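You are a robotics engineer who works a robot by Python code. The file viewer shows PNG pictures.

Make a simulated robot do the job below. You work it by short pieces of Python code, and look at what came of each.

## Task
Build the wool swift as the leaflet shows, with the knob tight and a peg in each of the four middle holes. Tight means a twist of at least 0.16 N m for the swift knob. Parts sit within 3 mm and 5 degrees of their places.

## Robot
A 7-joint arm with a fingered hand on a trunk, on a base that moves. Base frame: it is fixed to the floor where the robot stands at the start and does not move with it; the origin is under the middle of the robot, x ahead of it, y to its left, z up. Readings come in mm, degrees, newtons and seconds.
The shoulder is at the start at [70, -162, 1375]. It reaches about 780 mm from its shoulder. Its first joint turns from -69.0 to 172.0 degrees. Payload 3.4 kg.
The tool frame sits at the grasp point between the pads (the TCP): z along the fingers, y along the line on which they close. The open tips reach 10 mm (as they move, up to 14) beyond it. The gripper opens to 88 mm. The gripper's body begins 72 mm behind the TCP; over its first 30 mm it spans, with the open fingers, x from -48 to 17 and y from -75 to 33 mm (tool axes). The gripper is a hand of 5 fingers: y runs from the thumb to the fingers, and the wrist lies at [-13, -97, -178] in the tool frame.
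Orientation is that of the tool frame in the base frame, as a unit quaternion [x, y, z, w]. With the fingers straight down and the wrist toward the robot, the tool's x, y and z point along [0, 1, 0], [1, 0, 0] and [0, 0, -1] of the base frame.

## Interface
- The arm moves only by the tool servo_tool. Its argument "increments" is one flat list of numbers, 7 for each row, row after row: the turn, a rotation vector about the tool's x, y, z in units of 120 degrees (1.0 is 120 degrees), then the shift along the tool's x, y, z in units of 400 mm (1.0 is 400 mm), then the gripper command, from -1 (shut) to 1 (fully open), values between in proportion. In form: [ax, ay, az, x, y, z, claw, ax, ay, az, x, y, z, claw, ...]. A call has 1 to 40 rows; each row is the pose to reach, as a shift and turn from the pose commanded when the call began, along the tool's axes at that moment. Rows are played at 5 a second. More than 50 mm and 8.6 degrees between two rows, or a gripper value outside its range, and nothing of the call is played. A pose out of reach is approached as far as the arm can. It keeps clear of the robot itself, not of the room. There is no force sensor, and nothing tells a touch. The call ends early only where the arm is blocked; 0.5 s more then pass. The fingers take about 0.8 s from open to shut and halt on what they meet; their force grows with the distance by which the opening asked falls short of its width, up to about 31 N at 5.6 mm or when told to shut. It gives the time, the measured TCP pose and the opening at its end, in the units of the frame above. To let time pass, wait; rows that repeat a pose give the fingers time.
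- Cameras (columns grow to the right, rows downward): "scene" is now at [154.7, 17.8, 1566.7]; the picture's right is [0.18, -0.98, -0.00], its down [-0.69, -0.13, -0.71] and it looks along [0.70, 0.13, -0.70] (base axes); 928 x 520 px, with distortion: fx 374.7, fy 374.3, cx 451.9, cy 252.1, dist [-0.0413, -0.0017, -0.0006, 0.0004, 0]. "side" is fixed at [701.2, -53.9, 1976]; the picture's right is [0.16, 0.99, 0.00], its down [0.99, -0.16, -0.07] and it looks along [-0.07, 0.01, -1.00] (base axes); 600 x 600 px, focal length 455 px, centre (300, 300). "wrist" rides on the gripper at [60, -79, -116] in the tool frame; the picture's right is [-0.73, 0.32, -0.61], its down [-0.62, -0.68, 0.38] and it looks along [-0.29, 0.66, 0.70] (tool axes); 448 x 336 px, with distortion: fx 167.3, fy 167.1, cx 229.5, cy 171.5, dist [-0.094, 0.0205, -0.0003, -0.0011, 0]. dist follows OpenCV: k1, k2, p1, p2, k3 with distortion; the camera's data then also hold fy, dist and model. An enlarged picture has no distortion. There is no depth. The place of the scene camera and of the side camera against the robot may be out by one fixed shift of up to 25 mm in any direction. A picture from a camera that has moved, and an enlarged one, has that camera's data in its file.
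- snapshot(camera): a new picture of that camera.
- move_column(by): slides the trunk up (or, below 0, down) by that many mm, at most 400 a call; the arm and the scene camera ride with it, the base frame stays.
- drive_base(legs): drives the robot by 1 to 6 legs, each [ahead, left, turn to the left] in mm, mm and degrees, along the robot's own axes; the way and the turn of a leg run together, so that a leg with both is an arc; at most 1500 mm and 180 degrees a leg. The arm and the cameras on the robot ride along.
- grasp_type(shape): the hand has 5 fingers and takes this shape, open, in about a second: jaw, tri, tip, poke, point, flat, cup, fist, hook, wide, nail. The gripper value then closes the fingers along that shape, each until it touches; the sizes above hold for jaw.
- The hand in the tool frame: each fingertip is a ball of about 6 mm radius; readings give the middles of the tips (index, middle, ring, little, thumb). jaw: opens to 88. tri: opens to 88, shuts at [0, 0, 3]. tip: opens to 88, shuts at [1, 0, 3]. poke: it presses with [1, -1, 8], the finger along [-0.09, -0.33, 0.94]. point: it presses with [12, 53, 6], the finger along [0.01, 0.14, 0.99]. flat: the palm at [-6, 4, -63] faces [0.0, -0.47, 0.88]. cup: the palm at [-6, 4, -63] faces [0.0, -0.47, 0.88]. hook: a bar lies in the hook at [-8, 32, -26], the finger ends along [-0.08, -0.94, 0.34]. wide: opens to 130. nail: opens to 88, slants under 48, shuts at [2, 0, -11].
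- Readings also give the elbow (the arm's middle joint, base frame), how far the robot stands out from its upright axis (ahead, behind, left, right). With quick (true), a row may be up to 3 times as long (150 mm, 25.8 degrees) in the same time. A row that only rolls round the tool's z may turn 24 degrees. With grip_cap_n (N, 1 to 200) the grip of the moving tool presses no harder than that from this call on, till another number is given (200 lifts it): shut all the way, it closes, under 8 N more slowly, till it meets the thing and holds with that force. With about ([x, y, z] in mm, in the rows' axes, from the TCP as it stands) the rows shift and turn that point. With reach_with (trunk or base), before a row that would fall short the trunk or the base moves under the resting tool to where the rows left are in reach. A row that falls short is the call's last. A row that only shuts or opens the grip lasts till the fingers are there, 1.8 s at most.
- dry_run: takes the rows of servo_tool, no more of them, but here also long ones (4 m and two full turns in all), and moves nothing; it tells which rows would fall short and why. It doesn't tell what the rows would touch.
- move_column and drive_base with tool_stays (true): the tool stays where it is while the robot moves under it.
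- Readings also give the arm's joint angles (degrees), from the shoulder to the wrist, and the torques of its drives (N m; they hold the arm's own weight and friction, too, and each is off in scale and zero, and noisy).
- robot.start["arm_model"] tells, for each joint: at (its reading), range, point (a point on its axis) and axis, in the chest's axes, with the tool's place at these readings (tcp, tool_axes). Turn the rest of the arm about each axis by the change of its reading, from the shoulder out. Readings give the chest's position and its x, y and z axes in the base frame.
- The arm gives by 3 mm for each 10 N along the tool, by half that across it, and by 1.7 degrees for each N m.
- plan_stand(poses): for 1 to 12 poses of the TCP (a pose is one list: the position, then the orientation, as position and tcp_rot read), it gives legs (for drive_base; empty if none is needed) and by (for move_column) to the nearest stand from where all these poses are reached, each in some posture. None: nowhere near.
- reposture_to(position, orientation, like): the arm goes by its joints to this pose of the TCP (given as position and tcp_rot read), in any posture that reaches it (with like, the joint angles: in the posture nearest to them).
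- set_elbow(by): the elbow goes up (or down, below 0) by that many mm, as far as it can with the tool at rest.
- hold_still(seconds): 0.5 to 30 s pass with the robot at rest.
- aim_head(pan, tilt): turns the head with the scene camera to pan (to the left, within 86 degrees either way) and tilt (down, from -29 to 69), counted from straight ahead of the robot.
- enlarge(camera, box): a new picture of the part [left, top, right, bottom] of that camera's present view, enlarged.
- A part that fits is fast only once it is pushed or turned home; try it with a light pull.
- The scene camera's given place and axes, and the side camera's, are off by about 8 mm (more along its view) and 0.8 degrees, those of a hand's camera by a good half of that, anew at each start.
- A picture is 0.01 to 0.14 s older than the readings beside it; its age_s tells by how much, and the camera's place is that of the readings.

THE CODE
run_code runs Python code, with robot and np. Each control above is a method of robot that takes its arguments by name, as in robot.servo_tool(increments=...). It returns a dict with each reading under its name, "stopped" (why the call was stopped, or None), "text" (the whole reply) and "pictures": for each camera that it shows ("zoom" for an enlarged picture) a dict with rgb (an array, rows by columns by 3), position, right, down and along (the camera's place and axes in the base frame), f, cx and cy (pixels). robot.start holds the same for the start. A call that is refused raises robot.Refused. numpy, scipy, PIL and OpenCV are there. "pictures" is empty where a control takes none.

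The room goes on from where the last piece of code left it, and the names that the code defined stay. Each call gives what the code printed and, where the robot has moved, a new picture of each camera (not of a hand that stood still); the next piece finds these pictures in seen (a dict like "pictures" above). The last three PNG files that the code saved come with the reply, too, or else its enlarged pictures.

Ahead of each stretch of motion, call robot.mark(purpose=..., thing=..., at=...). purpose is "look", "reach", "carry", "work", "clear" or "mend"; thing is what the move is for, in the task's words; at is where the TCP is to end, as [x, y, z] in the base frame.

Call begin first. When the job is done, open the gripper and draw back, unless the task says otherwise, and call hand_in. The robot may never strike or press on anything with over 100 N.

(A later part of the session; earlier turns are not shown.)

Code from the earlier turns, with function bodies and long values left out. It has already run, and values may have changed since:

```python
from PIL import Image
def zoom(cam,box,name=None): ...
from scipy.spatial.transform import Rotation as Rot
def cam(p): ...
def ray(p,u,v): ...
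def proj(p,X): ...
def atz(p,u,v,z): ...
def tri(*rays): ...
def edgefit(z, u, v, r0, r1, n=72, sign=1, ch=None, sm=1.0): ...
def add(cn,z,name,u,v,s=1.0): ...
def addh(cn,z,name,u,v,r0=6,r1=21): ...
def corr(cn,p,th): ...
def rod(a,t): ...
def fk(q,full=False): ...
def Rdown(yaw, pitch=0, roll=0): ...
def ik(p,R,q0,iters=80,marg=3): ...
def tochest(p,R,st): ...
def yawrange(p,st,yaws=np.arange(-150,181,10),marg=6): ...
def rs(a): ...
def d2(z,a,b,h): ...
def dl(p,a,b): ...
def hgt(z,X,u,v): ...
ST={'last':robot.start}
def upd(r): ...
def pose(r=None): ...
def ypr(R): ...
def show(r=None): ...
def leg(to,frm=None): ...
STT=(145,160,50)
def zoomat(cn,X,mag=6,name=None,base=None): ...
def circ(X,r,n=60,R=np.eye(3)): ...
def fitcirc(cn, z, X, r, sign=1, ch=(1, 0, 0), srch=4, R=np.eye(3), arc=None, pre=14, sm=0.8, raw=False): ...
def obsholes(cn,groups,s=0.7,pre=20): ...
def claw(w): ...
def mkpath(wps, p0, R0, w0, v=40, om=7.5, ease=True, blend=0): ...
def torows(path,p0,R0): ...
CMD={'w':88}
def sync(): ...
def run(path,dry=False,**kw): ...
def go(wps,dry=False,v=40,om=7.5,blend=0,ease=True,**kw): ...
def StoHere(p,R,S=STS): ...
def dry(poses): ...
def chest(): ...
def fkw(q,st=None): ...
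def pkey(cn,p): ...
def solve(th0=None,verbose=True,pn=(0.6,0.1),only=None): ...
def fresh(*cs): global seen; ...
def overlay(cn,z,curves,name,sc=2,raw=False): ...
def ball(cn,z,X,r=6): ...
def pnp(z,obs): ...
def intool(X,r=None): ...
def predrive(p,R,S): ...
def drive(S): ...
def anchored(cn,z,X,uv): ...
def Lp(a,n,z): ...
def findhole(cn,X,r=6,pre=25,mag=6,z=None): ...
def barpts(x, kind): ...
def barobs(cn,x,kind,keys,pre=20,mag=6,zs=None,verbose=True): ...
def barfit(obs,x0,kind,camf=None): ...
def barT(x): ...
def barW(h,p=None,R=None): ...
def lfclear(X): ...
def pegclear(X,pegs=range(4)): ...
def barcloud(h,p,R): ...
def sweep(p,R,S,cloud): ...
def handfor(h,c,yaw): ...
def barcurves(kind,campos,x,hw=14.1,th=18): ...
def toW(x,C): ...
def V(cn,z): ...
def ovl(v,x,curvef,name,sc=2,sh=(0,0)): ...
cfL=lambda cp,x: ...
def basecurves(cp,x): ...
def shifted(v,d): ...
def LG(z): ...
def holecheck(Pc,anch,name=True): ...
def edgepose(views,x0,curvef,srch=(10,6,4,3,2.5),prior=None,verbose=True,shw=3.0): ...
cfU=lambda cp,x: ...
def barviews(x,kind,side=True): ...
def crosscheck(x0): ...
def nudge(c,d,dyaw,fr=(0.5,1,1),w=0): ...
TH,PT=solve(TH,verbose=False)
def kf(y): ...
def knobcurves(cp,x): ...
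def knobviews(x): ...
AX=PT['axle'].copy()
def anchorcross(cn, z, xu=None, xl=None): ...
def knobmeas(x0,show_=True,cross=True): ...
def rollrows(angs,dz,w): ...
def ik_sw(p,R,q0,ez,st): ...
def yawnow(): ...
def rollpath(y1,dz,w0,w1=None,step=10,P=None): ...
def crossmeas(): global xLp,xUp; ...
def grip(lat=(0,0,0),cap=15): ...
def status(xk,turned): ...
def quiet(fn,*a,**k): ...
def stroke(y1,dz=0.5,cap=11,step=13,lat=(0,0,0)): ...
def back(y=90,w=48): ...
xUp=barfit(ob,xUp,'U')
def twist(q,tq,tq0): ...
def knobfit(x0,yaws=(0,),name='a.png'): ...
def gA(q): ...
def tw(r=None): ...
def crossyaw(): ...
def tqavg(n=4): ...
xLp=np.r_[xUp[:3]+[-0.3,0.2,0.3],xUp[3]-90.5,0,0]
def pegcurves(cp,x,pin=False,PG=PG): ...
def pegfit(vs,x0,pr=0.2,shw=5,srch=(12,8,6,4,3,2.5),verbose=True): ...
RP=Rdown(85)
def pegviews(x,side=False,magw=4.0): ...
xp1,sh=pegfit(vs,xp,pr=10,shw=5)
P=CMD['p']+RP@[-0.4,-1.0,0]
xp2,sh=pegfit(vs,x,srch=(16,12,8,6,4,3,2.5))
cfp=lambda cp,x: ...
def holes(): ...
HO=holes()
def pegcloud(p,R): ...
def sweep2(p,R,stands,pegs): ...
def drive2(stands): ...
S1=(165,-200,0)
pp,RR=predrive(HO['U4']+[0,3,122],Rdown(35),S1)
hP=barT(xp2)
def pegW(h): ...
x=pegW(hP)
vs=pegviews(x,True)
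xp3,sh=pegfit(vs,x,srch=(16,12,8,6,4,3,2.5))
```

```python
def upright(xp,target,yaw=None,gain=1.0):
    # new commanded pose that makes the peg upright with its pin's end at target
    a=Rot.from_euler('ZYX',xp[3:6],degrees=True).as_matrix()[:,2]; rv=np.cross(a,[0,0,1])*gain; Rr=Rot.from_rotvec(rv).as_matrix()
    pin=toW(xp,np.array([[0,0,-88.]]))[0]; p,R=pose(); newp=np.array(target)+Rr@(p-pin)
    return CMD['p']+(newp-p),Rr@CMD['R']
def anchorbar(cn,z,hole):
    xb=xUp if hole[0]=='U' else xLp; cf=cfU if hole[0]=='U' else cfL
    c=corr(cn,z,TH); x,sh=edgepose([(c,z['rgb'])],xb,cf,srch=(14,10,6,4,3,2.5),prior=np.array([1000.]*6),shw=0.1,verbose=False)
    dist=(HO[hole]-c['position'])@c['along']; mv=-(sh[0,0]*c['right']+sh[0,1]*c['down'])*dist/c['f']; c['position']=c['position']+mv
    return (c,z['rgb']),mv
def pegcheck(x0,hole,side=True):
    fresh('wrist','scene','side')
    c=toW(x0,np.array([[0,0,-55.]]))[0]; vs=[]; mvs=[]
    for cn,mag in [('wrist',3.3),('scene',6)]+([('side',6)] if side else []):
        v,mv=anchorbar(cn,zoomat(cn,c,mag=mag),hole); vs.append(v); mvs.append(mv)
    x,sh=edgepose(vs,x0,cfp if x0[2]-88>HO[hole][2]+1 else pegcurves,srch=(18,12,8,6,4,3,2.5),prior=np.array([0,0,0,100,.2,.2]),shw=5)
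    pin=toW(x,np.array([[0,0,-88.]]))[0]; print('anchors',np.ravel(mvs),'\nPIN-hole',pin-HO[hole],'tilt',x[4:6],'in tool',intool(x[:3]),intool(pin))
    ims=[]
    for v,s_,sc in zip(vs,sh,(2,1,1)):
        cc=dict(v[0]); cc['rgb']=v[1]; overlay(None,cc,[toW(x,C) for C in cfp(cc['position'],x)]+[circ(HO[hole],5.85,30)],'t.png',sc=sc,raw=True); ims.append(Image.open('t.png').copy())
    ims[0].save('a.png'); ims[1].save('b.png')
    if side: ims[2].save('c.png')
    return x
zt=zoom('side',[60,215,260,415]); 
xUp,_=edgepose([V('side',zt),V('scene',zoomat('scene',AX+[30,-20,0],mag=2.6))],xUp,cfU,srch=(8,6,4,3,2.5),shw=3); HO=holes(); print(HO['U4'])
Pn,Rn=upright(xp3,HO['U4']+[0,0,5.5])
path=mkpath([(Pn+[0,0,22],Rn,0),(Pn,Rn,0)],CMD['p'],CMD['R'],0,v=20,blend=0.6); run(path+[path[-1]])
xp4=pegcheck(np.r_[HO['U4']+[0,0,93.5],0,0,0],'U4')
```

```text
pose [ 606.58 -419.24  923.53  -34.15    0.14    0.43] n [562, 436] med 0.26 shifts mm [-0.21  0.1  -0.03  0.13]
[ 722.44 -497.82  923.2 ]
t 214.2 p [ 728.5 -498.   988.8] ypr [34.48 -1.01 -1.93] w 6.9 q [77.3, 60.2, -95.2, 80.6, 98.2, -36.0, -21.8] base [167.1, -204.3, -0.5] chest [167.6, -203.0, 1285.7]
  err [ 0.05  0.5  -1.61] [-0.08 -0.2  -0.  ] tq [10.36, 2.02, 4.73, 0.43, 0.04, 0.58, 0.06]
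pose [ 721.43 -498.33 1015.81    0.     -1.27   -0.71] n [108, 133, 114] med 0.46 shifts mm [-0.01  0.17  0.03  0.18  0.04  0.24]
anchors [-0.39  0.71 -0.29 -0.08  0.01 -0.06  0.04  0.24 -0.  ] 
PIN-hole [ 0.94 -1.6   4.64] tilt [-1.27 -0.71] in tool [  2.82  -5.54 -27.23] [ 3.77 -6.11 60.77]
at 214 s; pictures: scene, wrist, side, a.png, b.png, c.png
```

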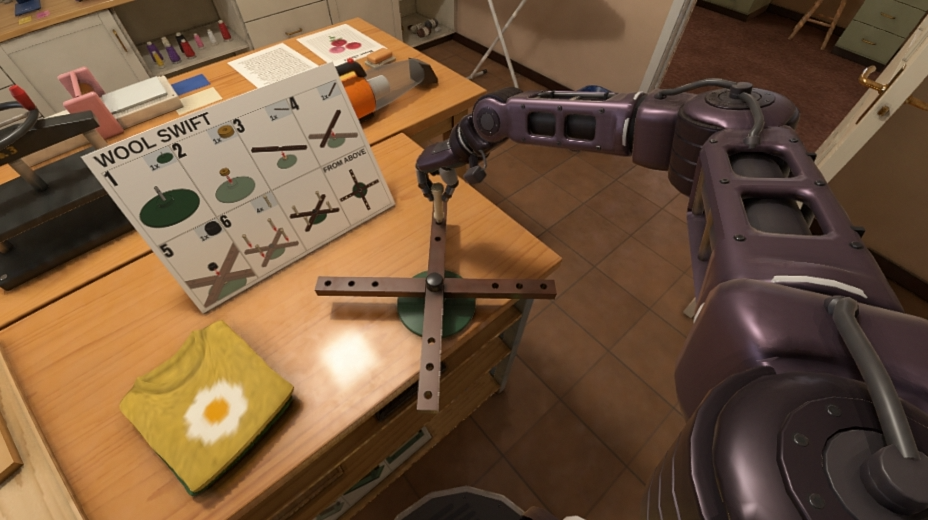

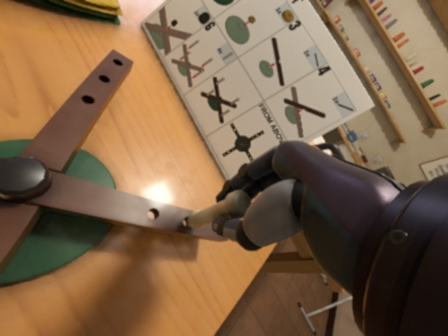

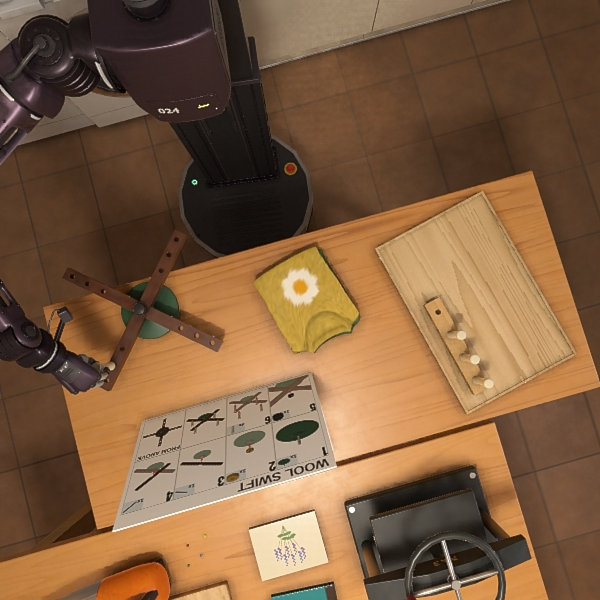

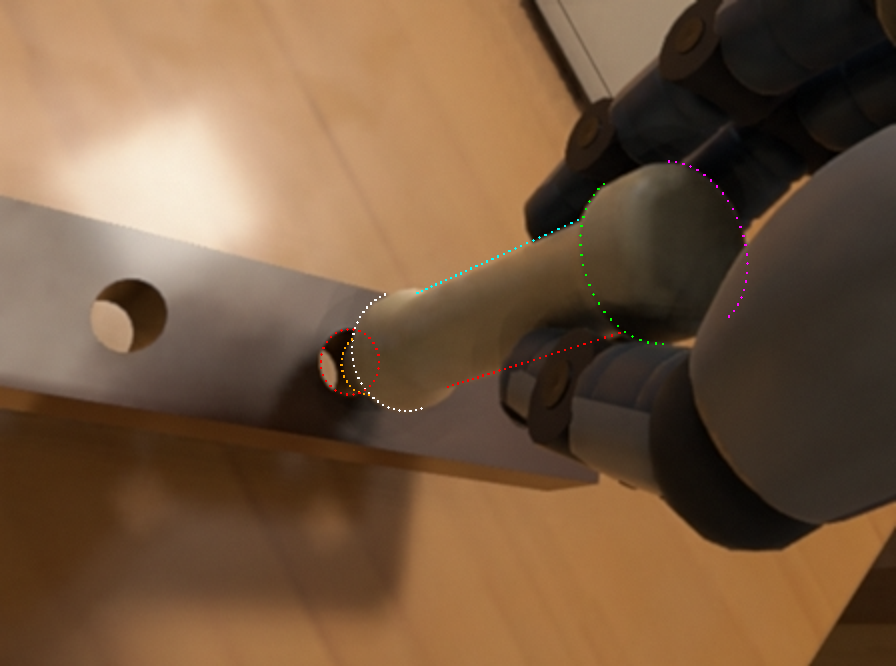

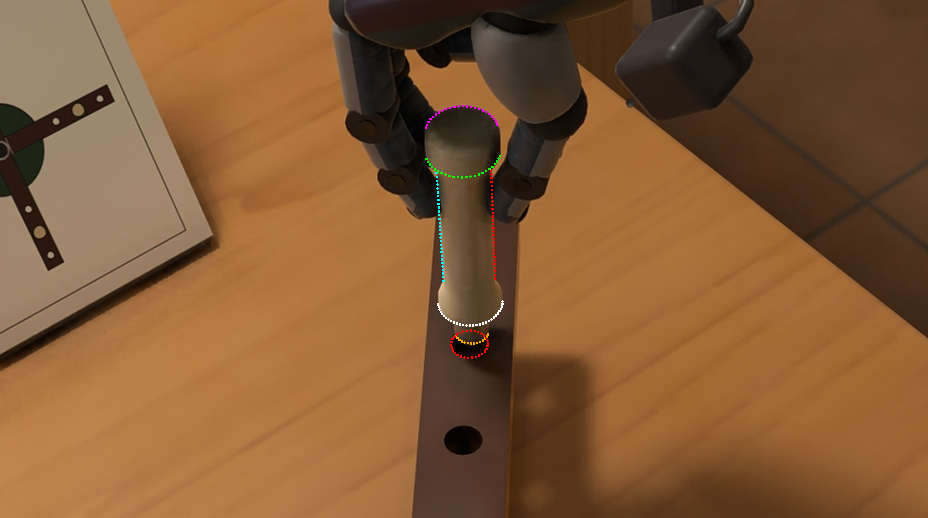

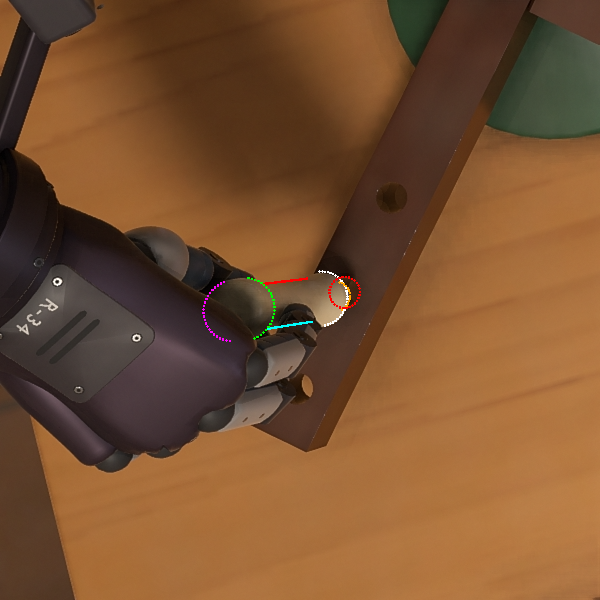

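```python
def pinof(x): return toW(x,np.array([[0,0,-88.]]))[0]
def trim(x,hole,h,g=0.7):
    e=pinof(x)-HO[hole]; Pn,Rn=upright(x,HO[hole]+np.r_[e[:2]*(1-g),h],gain=0.6); P,R=CMD['p'],CMD['R']
    Rm=R@Rot.from_rotvec(Rot.from_matrix(R.T@Rn).as_rotvec()*0.6).as_matrix()
    return [(P+(Pn-P)*[0.7,0.7,0.5],Rm,0),(Pn,Rn,0)]
path=trim(xp4,'U4',1.8); run(path+[path[-1]])
xp5=pegcheck(np.r_[HO['U4']+[0,0,90],0,0,0],'U4')
```

```text
t 214.9 p [ 726.6 -497.7  986.6] ypr [34.47 -0.74 -1.16] w 7.0 q [76.8, 59.8, -94.9, 79.8, 99.3, -36.5, -22.6] base [167.0, -204.2, -0.5] chest [167.5, -203.0, 1285.7]
  err [-2.    0.14 -0.9 ] [-0.03 -0.31 -0.  ] tq [10.11, 1.14, 4.95, 0.19, 0.18, 0.53, 0.0]
pose [ 721.34 -497.77 1013.96    0.     -0.61   -0.35] n [116, 130, 115] med 0.46 shifts mm [0.05 0.25 0.04 0.24 0.07 0.27]
anchors [-0.39  0.65 -0.29 -0.05 -0.02 -0.03 -0.02  0.26  0.  ] 
PIN-hole [-0.15 -0.49  2.77] tilt [-0.61 -0.35] in tool [  2.36  -4.02 -27.47] [ 3.17 -4.69 60.52]
at 215 s; pictures: scene, wrist, side, a.png, b.png, c.png
```

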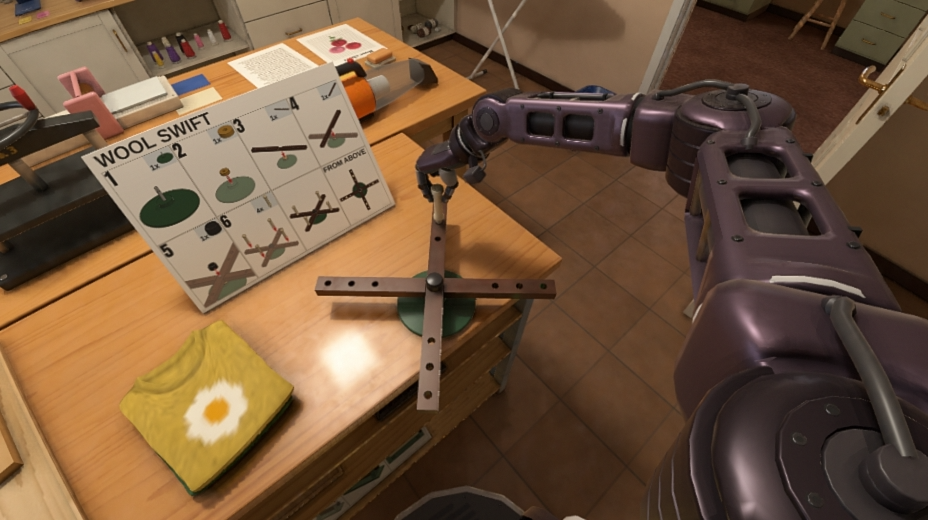

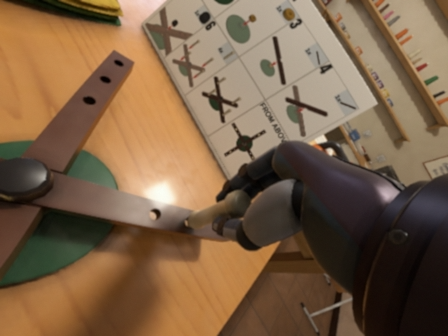

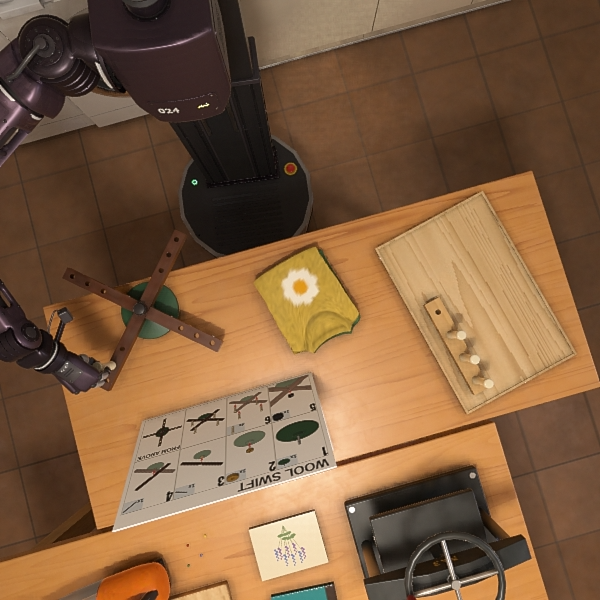

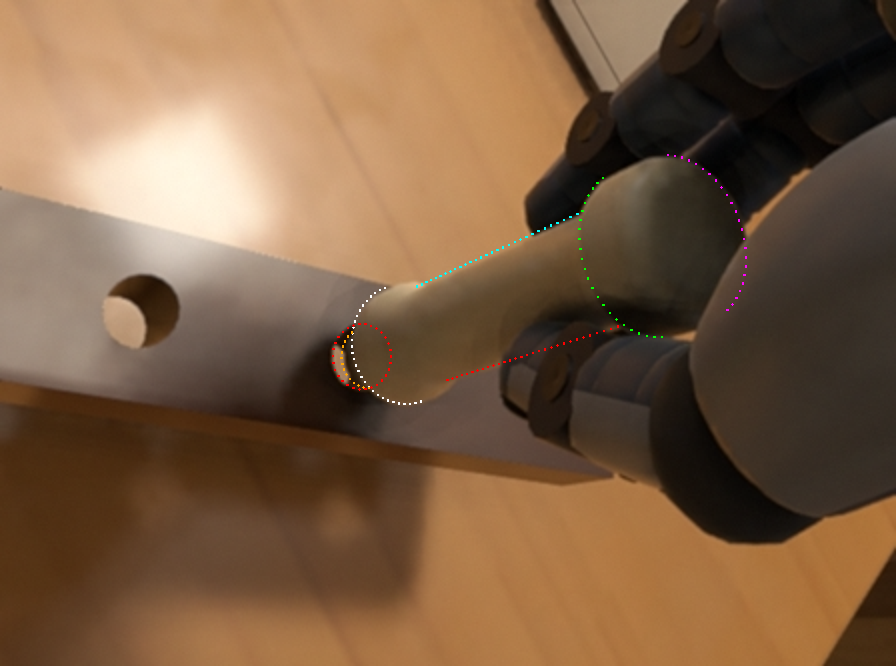

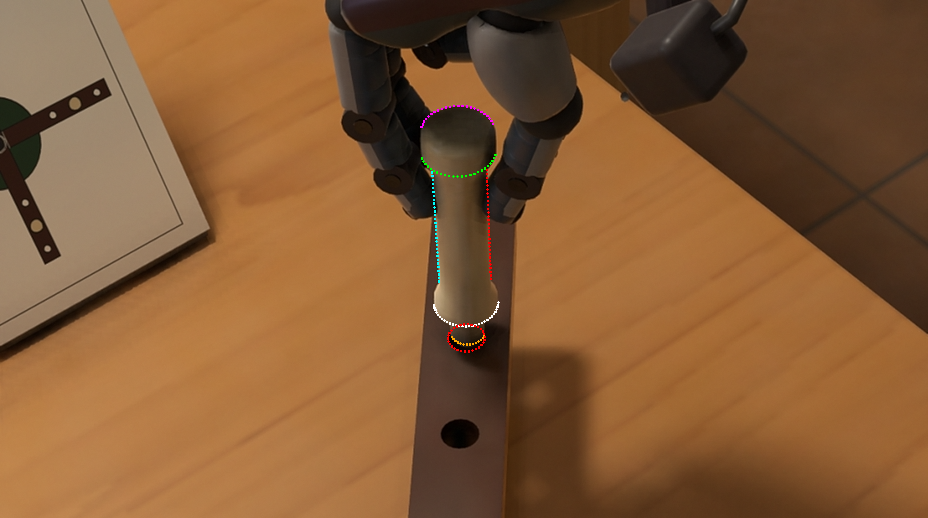

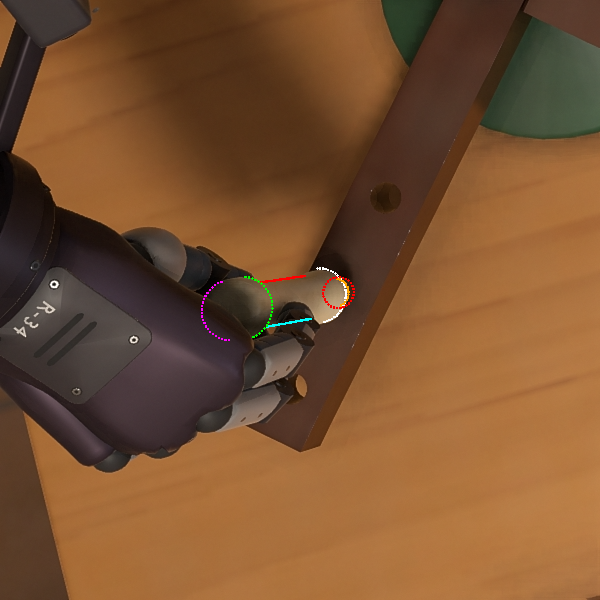

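```python
import inspect
robot.mark(purpose='carry',thing='first peg',at=[728.7,-497.5,971.5])
h0=barT(xp5)
P,R=CMD['p'].copy(),CMD['R'].copy()
run([(P+[0.1,0.3,-1.5],R,0),(P+[0.1,0.3,-4],R,0),(P+[0.1,0.3,-7],R,0)],grip_cap_n=12)
print(tw())
xp6=pegcheck(pegW(h0),'U4')
```

```text
t 216.4 p [ 727.6 -497.   979.3] ypr [34.47 -0.74 -1.16] w 7.4 q [75.9, 59.4, -94.9, 79.5, 99.1, -35.5, -22.8] base [167.1, -204.2, -0.5] chest [167.5, -203.0, 1285.7]
  err [-1.1   0.54 -1.2 ] [-0.03 -0.31 -0.  ] tq [10.55, 2.15, 4.66, 0.49, 0.07, 0.59, 0.07]
(0.062, array([-0.6,  0.2, -0. ]))
pose [ 721.14 -496.13 1006.41    0.     -0.86   -0.95] n [103, 120, 94] med 0.45 shifts mm [ 0.26  0.27 -0.01  0.28  0.12  0.07]
anchors [ 0.49 -0.77  0.37 -0.05  0.09 -0.07 -0.02  0.45  0.  ] 
PIN-hole [ 0.02  0.24 -4.77] tilt [-0.86 -0.95] in tool [  3.82  -4.48 -27.26] [ 3.66 -5.36 60.74]
at 216 s; pictures: scene, wrist, side, a.png, b.png, c.png
```

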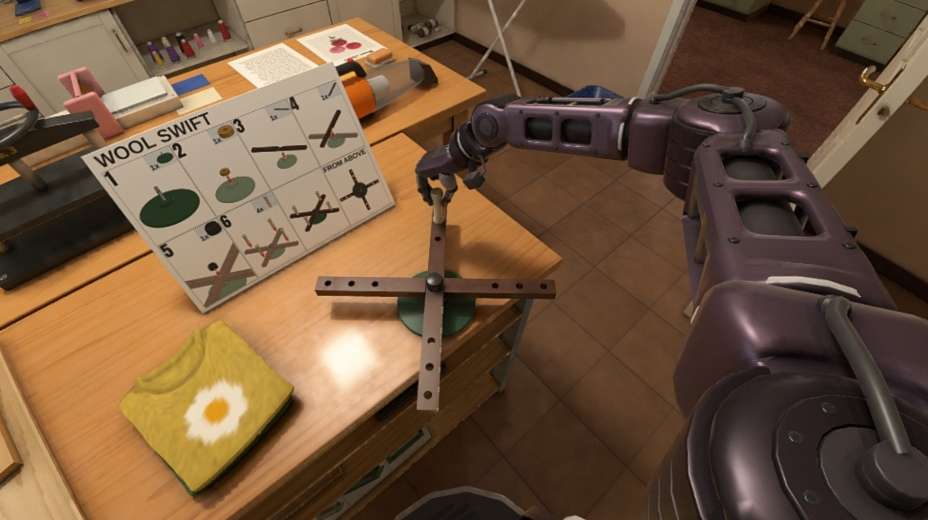

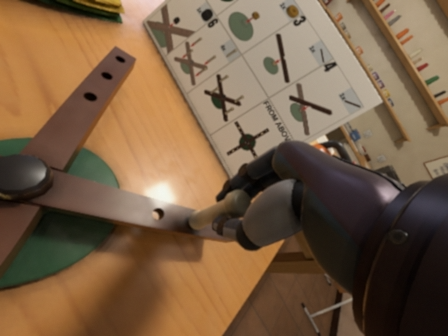

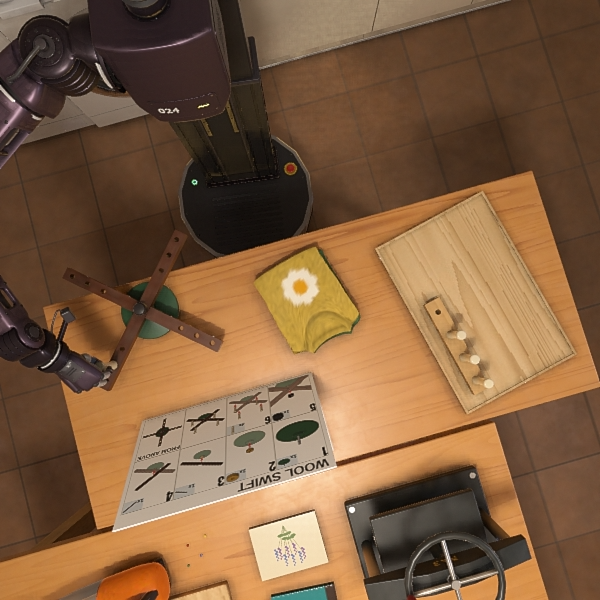

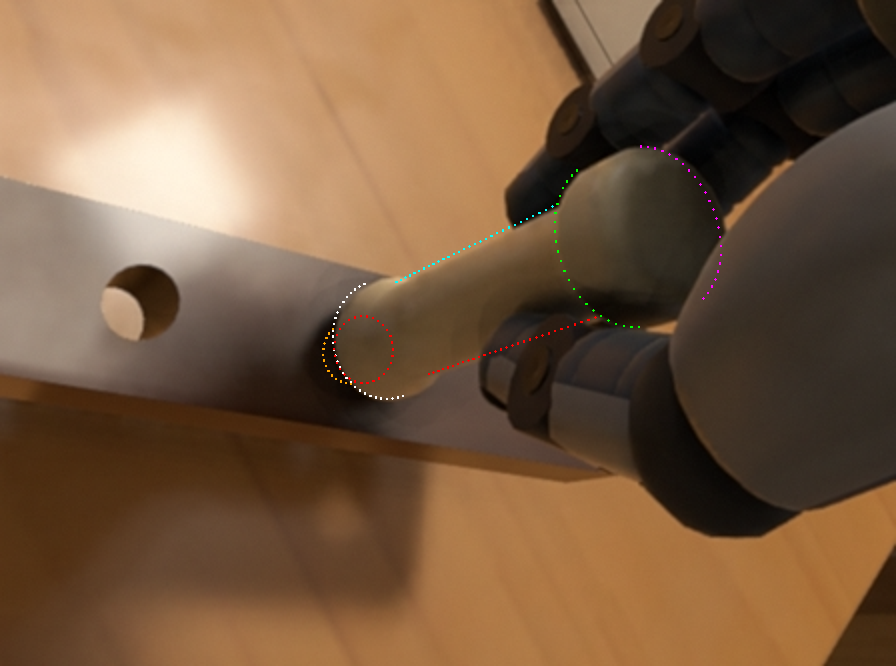

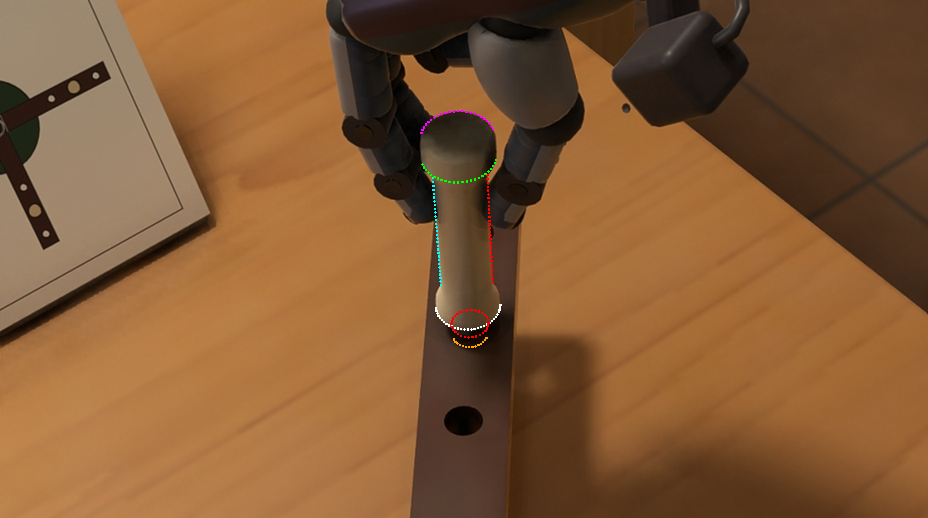

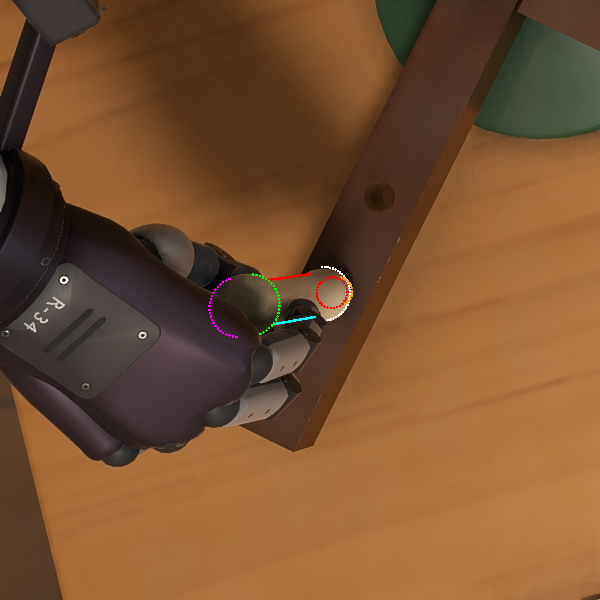

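```python
h0=barT(xp6)
P,R=CMD['p'].copy(),CMD['R'].copy()
run([(P+[0,0,-3],R,0),(P+[0,0,-6.5],R,0),(P+[0,0,-9.3],R,0)],grip_cap_n=12)
print(tw())
xp7=pegcheck(pegW(h0),'U4')
```

```text
t 217.3 p [ 727.9 -497.4  972. ] ypr [34.47 -0.79 -1.01] w 7.5 q [74.6, 58.6, -94.5, 78.0, 99.8, -34.8, -24.1] base [167.0, -204.2, -0.5] chest [167.5, -202.9, 1285.7]
  err [-0.8   0.14  0.8 ] [ 0.12 -0.26 -0.  ] tq [9.87, 1.52, 4.78, 0.04, 0.13, 0.57, 0.0]
(-0.052, array([ 0. ,  0.4, -0.2]))
pose [ 722.77 -496.7   998.16    0.     -0.05   -0.49] n [103, 113, 98] med 0.39 shifts mm [-0.02  0.16 -0.05  0.    0.03  0.09]
anchors [ 0.12 -0.8  -0.03  0.28 -0.41  0.35 -0.25  0.02  0.02] 
PIN-hole [  0.41   0.38 -13.04] tilt [-0.05 -0.49] in tool [  3.02  -3.47 -26.27] [ 3.91 -5.05 61.71]
at 217 s; pictures: scene, wrist, side, a.png, b.png, c.png
```

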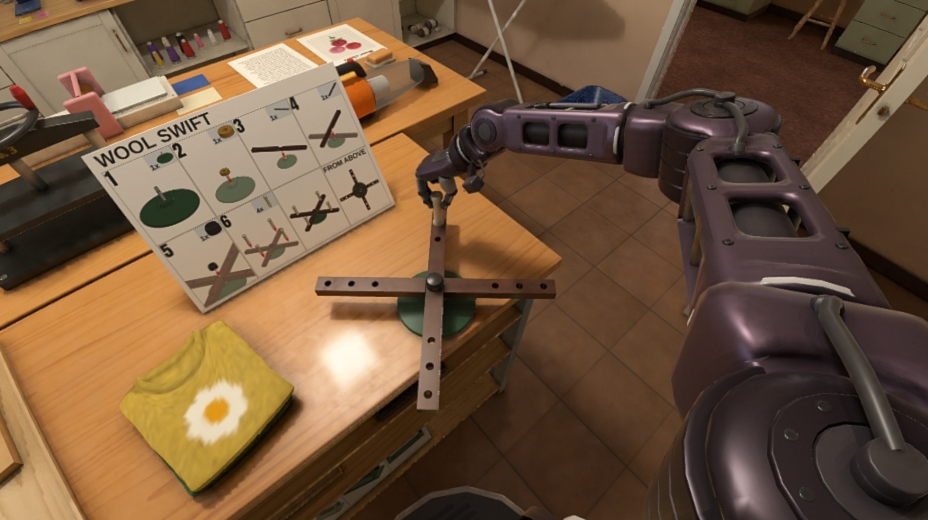

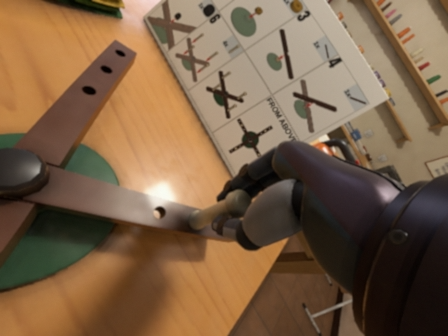

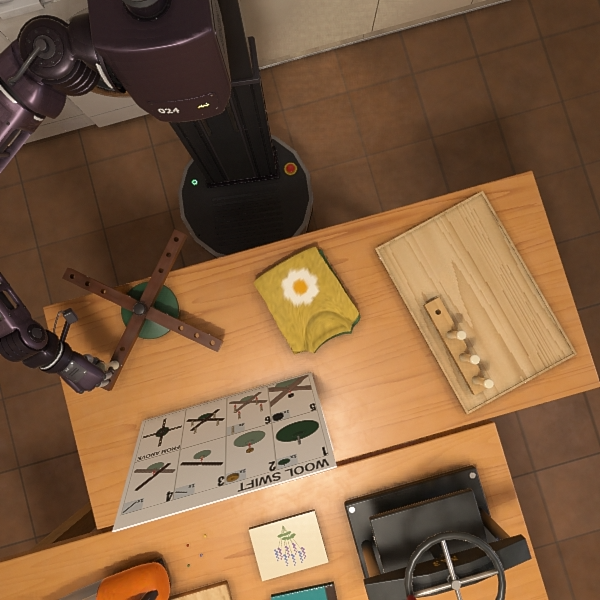

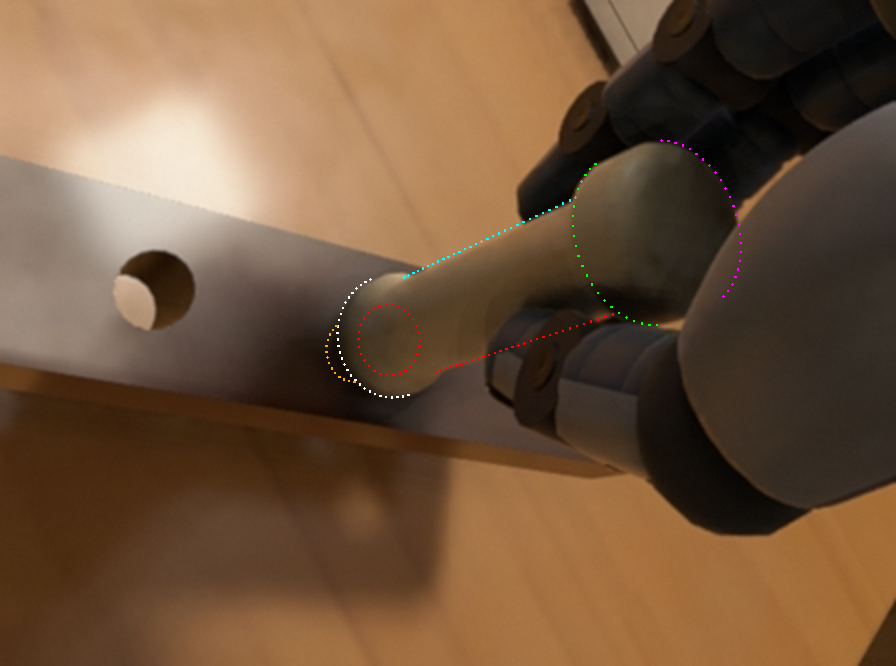

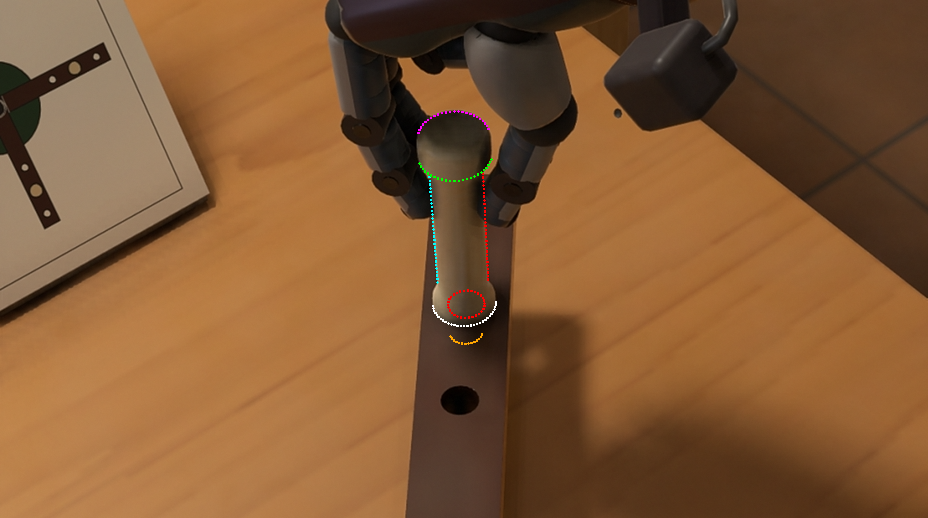

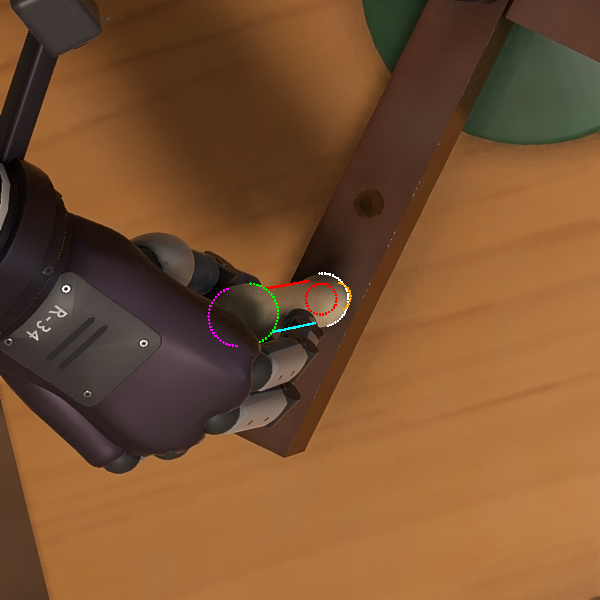

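```python
z=zoom('scene',[225,140,400,280],'a.png'); z=zoom('side',[170,380,280,450],'b.png')
print(PT)
```

```text
{'L0': array([506.38, 346.65, 887.73]), 'L1': array([544.09, 360.05, 887.67]), 'L2': array([581.77, 373.42, 887.66]), 'L3': array([770.29, 440.34, 887.68]), 'L4': array([807.91, 453.71, 887.69]), 'L5': array([845.63, 467.11, 887.68]), 'Lc': array([676.04, 406.89, 878.62]), 'U0': array([530.16, 318.63, 887.68]), 'U1': array([567.85, 332.03, 887.65]), 'U2': array([605.5 , 345.55, 887.66]), 'U3': array([793.91, 412.66, 887.69]), 'U4': array([831.55, 426.08, 887.69]), 'U5': array([869.26, 439.53, 887.68]), 'Uc': array([699.71, 379.1 , 887.71]), 'axle': array([ 614.76, -412.1 ,  936.08]), 'hub': array([ 614.52, -412.07,  895.4 ]), 'knob': array([656.57, 233.52, 887.1 ]), 'lfBL': array([812.08, -54.52, 867.14]), 'lfBR': array([ 864.48, -470.63,  867.15]), 'lfTL': array([ 961.14,  -35.3 , 1125.76]), 'lfTR': array([1014.83, -452.97, 1125.76]), 'lfX': array([ 888.55, -408.95,  923.64]), 'peg0': array([715.8 , 262.17, 961.92]), 'peg1': array([772.22, 282.3 , 961.92]), 'peg2': array([828.48, 302.35, 961.92]), 'peg3': array([884.84, 322.39, 961.92]), 'tabR': array([ 559.8 , -678.11,  860.79]), 'trayc': array([540.96, 141.99, 874.09]), 'washer': array([553.17, 197.61, 880.77]), 'washer2': array([552.57, 196.62, 879.92]), 'washer3': array([551.54, 196.37, 878.94]), 'wh1': array([ 614.81, -411.95, 1007.41]), 'wh2': array([ 615.35, -412.15,  950.69]), 'wtop': array([ 614.06, -411.63,  904.75])}
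at 217 s; pictures: a.png, b.png
```

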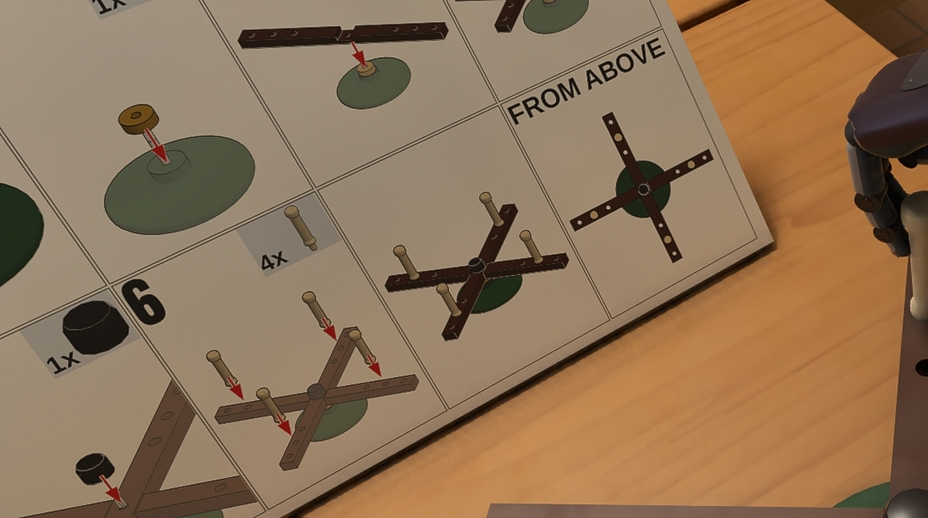

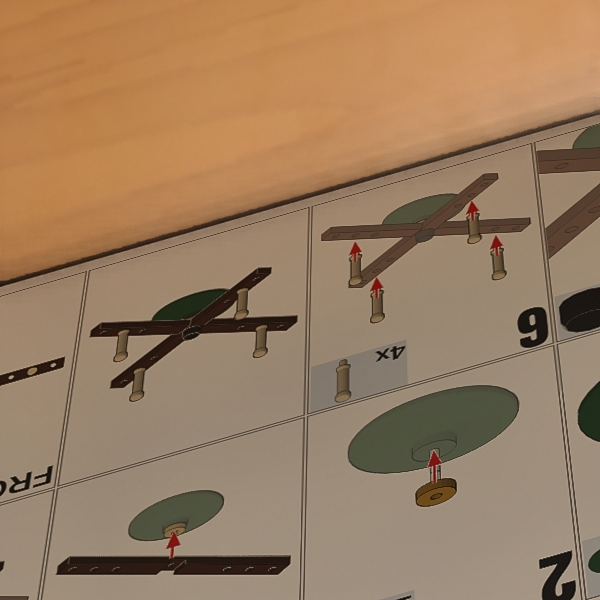

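```python
print(ST['last']['robot x, y, heading'], STT)
for k in (1,2,3): PT[f'peg{k}'][2]=963.4
def pegaim(top,yaw,z):
    R=Rdown(yaw); p=np.array(top,float)-R@np.array([2.,-5,0]); p[2]=z; return p,R
pp,RR=predrive(*pegaim(PT['peg1'],85,1045),STT); print(pp,ypr(RR))
for st in ([STT],[(150,-20,25),STT],[(140,-20,25),STT]):
    print(st,sweep2(pp,RR,st,[1,2,3]),[np.round(leg(s,f)) for s,f in zip(st,[None]+st[:-1])])
P,R=CMD['p'].copy(),CMD['R'].copy()
path=[(P+[0,0,-1],R,0),(P+[0,0,-0.5],R,47),(P+[0,0,-0.5],R,47)]+mkpath([(P+[0,0,62],R,47),(pp,RR,47)],P,R,47,v=30,blend=0.7)
for a in path: print(a[0],a[2])
run(path,dry=True)
```

```text
[167.0, -204.2, -0.5] (145, 160, 50)
[ 665.58 -609.2  1045.  ] [34.5  0.   0. ]
[(145, 160, 50)] [36.65 19.6  22.01] [array([137., 351.,  50.])]
[(150, -20, 25), (145, 160, 50)] [66.26 19.6  49.83] [array([ 23., 185.,  26.]), array([106., 147.,  25.])]
[(140, -20, 25), (145, 160, 50)] [72.65 19.6  52.19] [array([ 13., 187.,  26.]), array([114., 141.,  25.])]
[ 728.7  -497.54  970.2 ] 0
[ 728.7  -497.54  970.7 ] 47
[ 728.7  -497.54  970.7 ] 47
[ 728.7  -497.54  986.19] 47.0
[ 728.63 -497.66 1013.33] 47.0
[ 723.67 -506.43 1031.39] 47.0
[ 711.66 -527.68 1036.39] 47.0
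[ 698.31 -551.31 1038.88] 47.0
[ 684.95 -574.94 1041.38] 47.0
[ 671.59 -598.57 1043.88] 47.0
[ 665.58 -609.2  1045.  ] 47.0
11 rows: every row is in reach
fingertips at the last pose, as now bent (base frame): [[667.0, -598.0, 1041.0], [671.0, -614.0, 1042.0], [674.0, -627.0, 1099.0], [678.0, -636.0, 1103.0], [653.0, -616.0, 1042.0]]
at 217 s; pictures: scene, wrist, side
```

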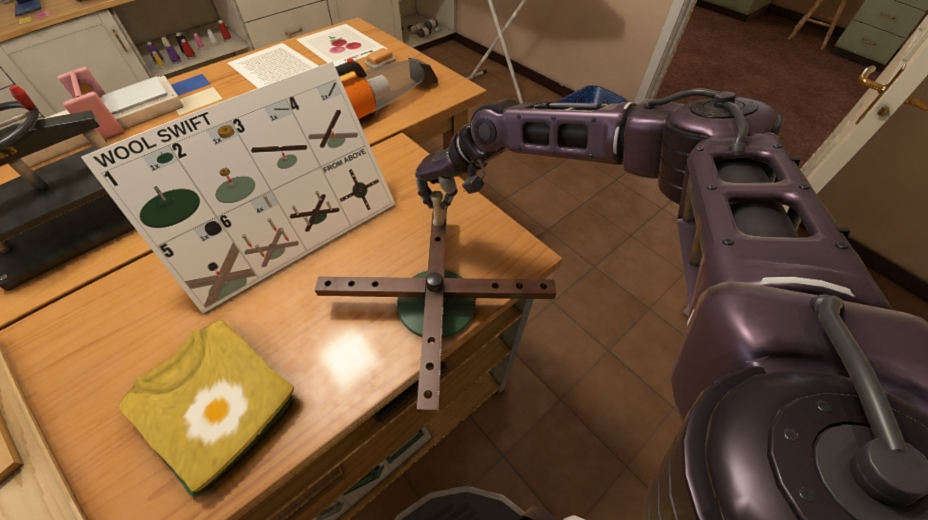

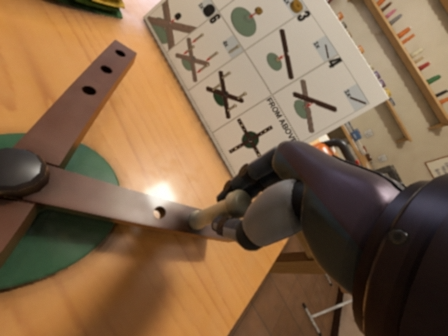

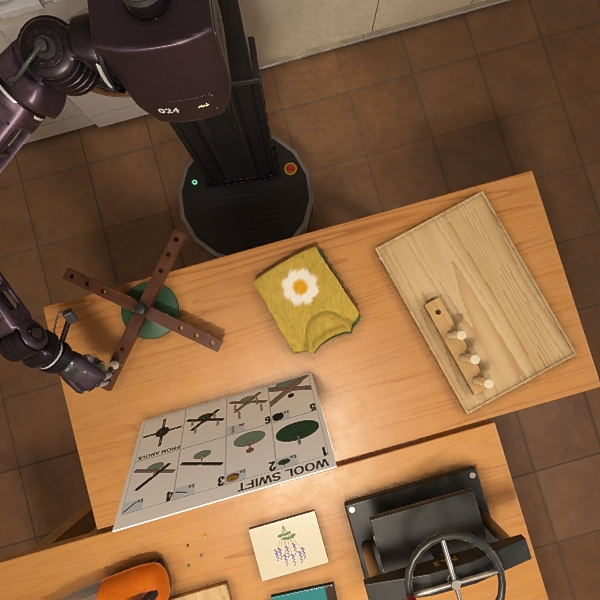

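```python
run([(P+[0,0,-1],R,0)],grip_cap_n=12)
robot.mark(purpose='clear',thing='first peg',at=[float(a) for a in pp])
path=[(P+[0,0,-0.5],R,47),(P+[0,0,0],R,47)]+mkpath([(P+[0,0,62],R,47),(pp,RR,47)],P,R,47,v=30,blend=0.7)
run(path)
fresh('wrist','scene','side')
xU4=np.r_[HO['U4']+[0,0,75],0,0,0]
xU4=pegcheck(xU4,'U4')
```

```text
t 217.8 p [ 729.3 -496.9  968.7] ypr [34.47 -0.79 -1.01] w 7.5 q [74.4, 58.6, -94.5, 77.9, 99.8, -34.6, -24.2] base [167.0, -204.2, -0.5] chest [167.5, -202.9, 1285.7]
  err [ 0.6   0.64 -1.5 ] [ 0.12 -0.26 -0.  ] tq [9.83, 1.31, 4.48, 0.0, 0.03, 0.56, 0.05]
t 221.2 p [ 666.2 -607.  1044.1] ypr [34.36 -0.21 -0.15] w 46.4 q [79.1, 75.8, -88.8, 79.9, 112.8, -49.7, -41.5] base [167.1, -204.2, -0.5] chest [167.9, -203.3, 1286.6]
  err [ 0.62  2.2  -0.9 ] [-0.01 -0.26 -0.14] tq [8.3, 1.33, 4.79, -0.16, 0.19, 0.32, 0.06]
pose [ 723.49 -497.65  998.52   -0.      0.56    0.27] n [126, 120, 113] med 0.33 shifts mm [ 0.25  0.11  0.04  0.15  0.13 -0.06]
anchors [ 0.93  0.74  1.1   0.06 -0.49  0.24 -0.03 -0.14  0.  ] 
PIN-hole [  0.2    0.59 -12.68] tilt [0.56 0.27] in tool [ 58.05 108.84  45.82] [ 59.11 108.05 133.81]
at 221 s; pictures: scene, wrist, side, a.png, b.png, c.png
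```

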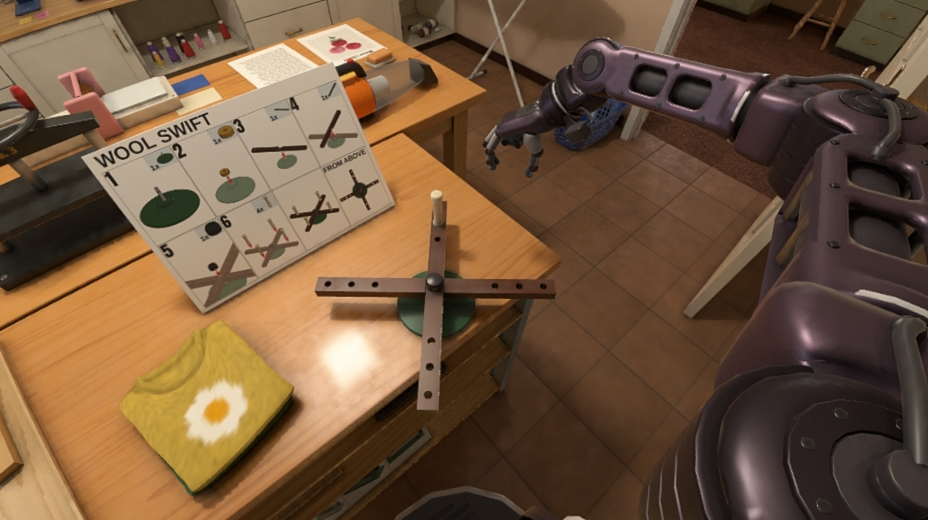

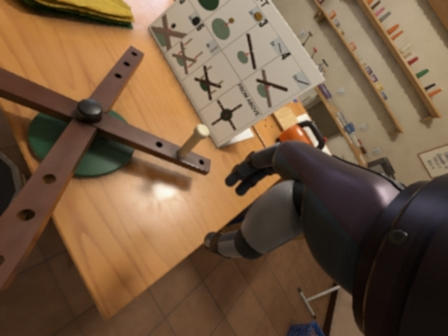

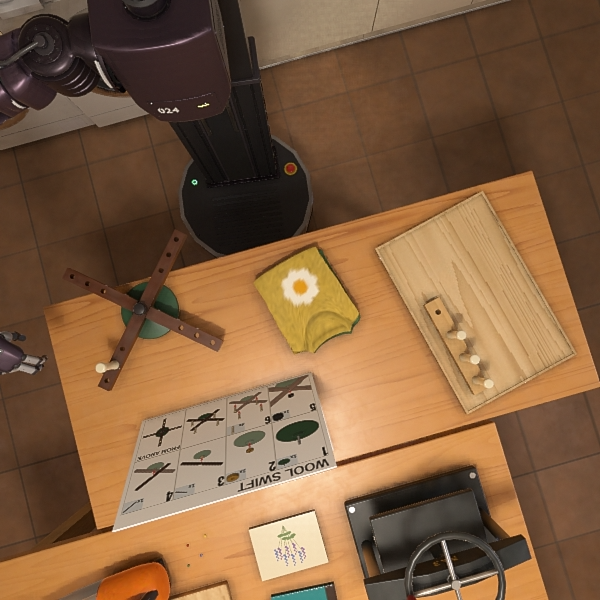

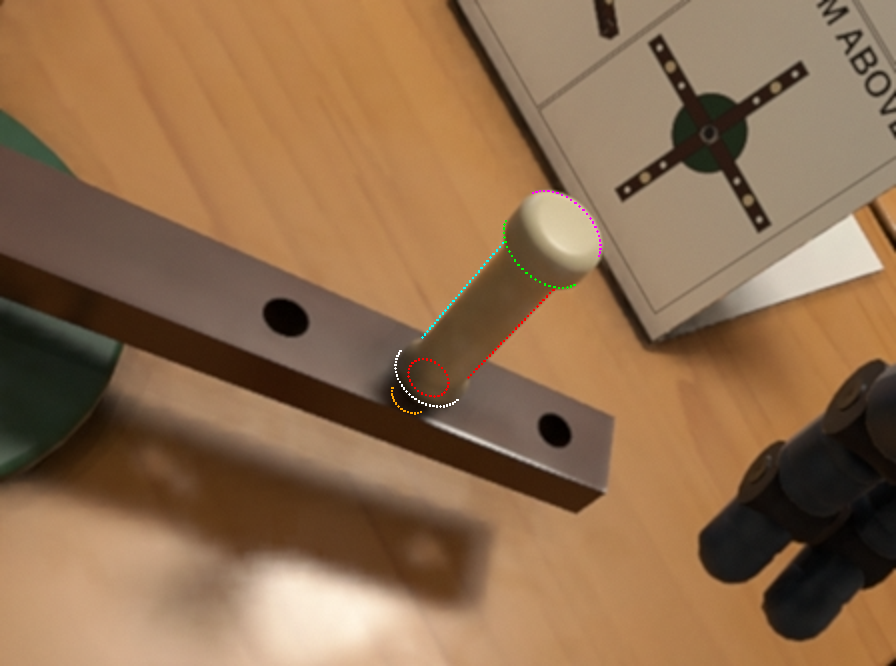

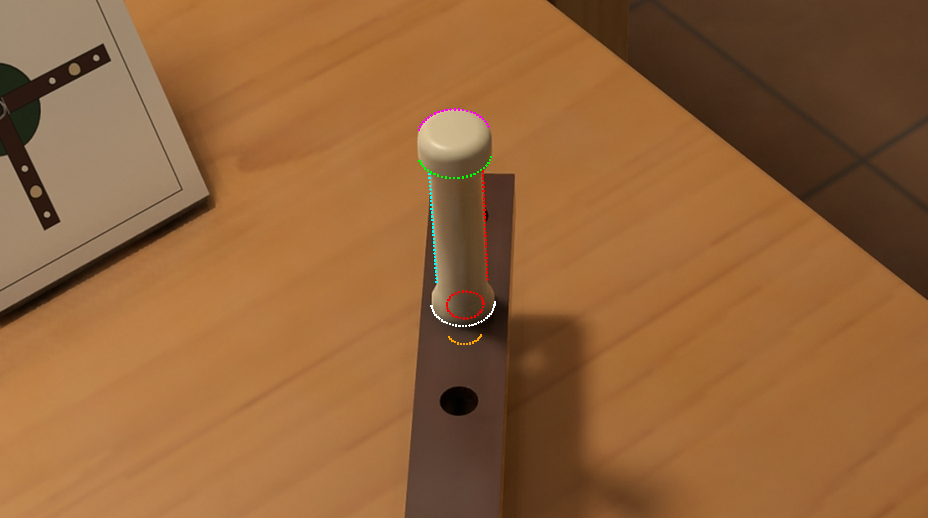

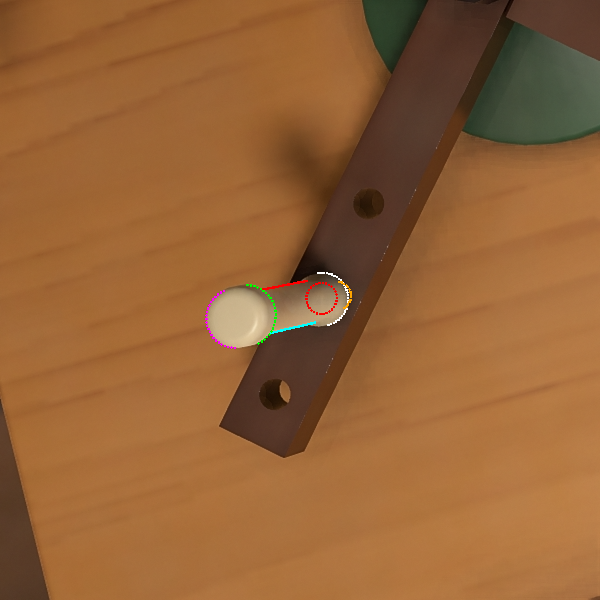

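```python
robot.mark(purpose='reach',thing='second peg',at=[777.,282.,937.4])
drive2([(140,-20,25),STT]); CMD['w']=47
fresh('wrist','scene','side')
x0=np.r_[PT['peg1'],0,0,0]
vs=pegviews(x0,side=True); xq,sh=pegfit(vs,x0,pr=2,srch=(24,16,12,8,6,4,3,2.5))
def pegshow(vs,x):
    for v,n,sc in zip(vs,'abc',(2,1,1)):
        cc=dict(v[0]); cc['rgb']=v[1]; overlay(None,cc,[toW(x,C) for C in pegcurves(cc['position'],x)],n+'.png',sc=sc,raw=True)
pegshow(vs,xq); print(xq,intool(xq[:3]))
```

```text
t 224.6 p [ 771.2  293.2 1044.7] ypr [85.41 -0.12 -0.11] w 46.4 q [79.1, 75.7, -88.9, 79.9, 112.8, -49.7, -41.4] base [143.6, 160.8, 50.5] chest [143.5, 158.3, 1285.7]
pose [771.12 282.49 963.85   0.     0.33  -0.06] n [97, 105, 25] med 0.43 shifts mm [-0.31  0.25 -0.3  -0.22  0.02  0.08]
[771.12 282.49 963.85   0.     0.33  -0.06] [ -0.62 -10.85  80.82]
at 225 s; pictures: scene, wrist, side, a.png, b.png, c.png
```

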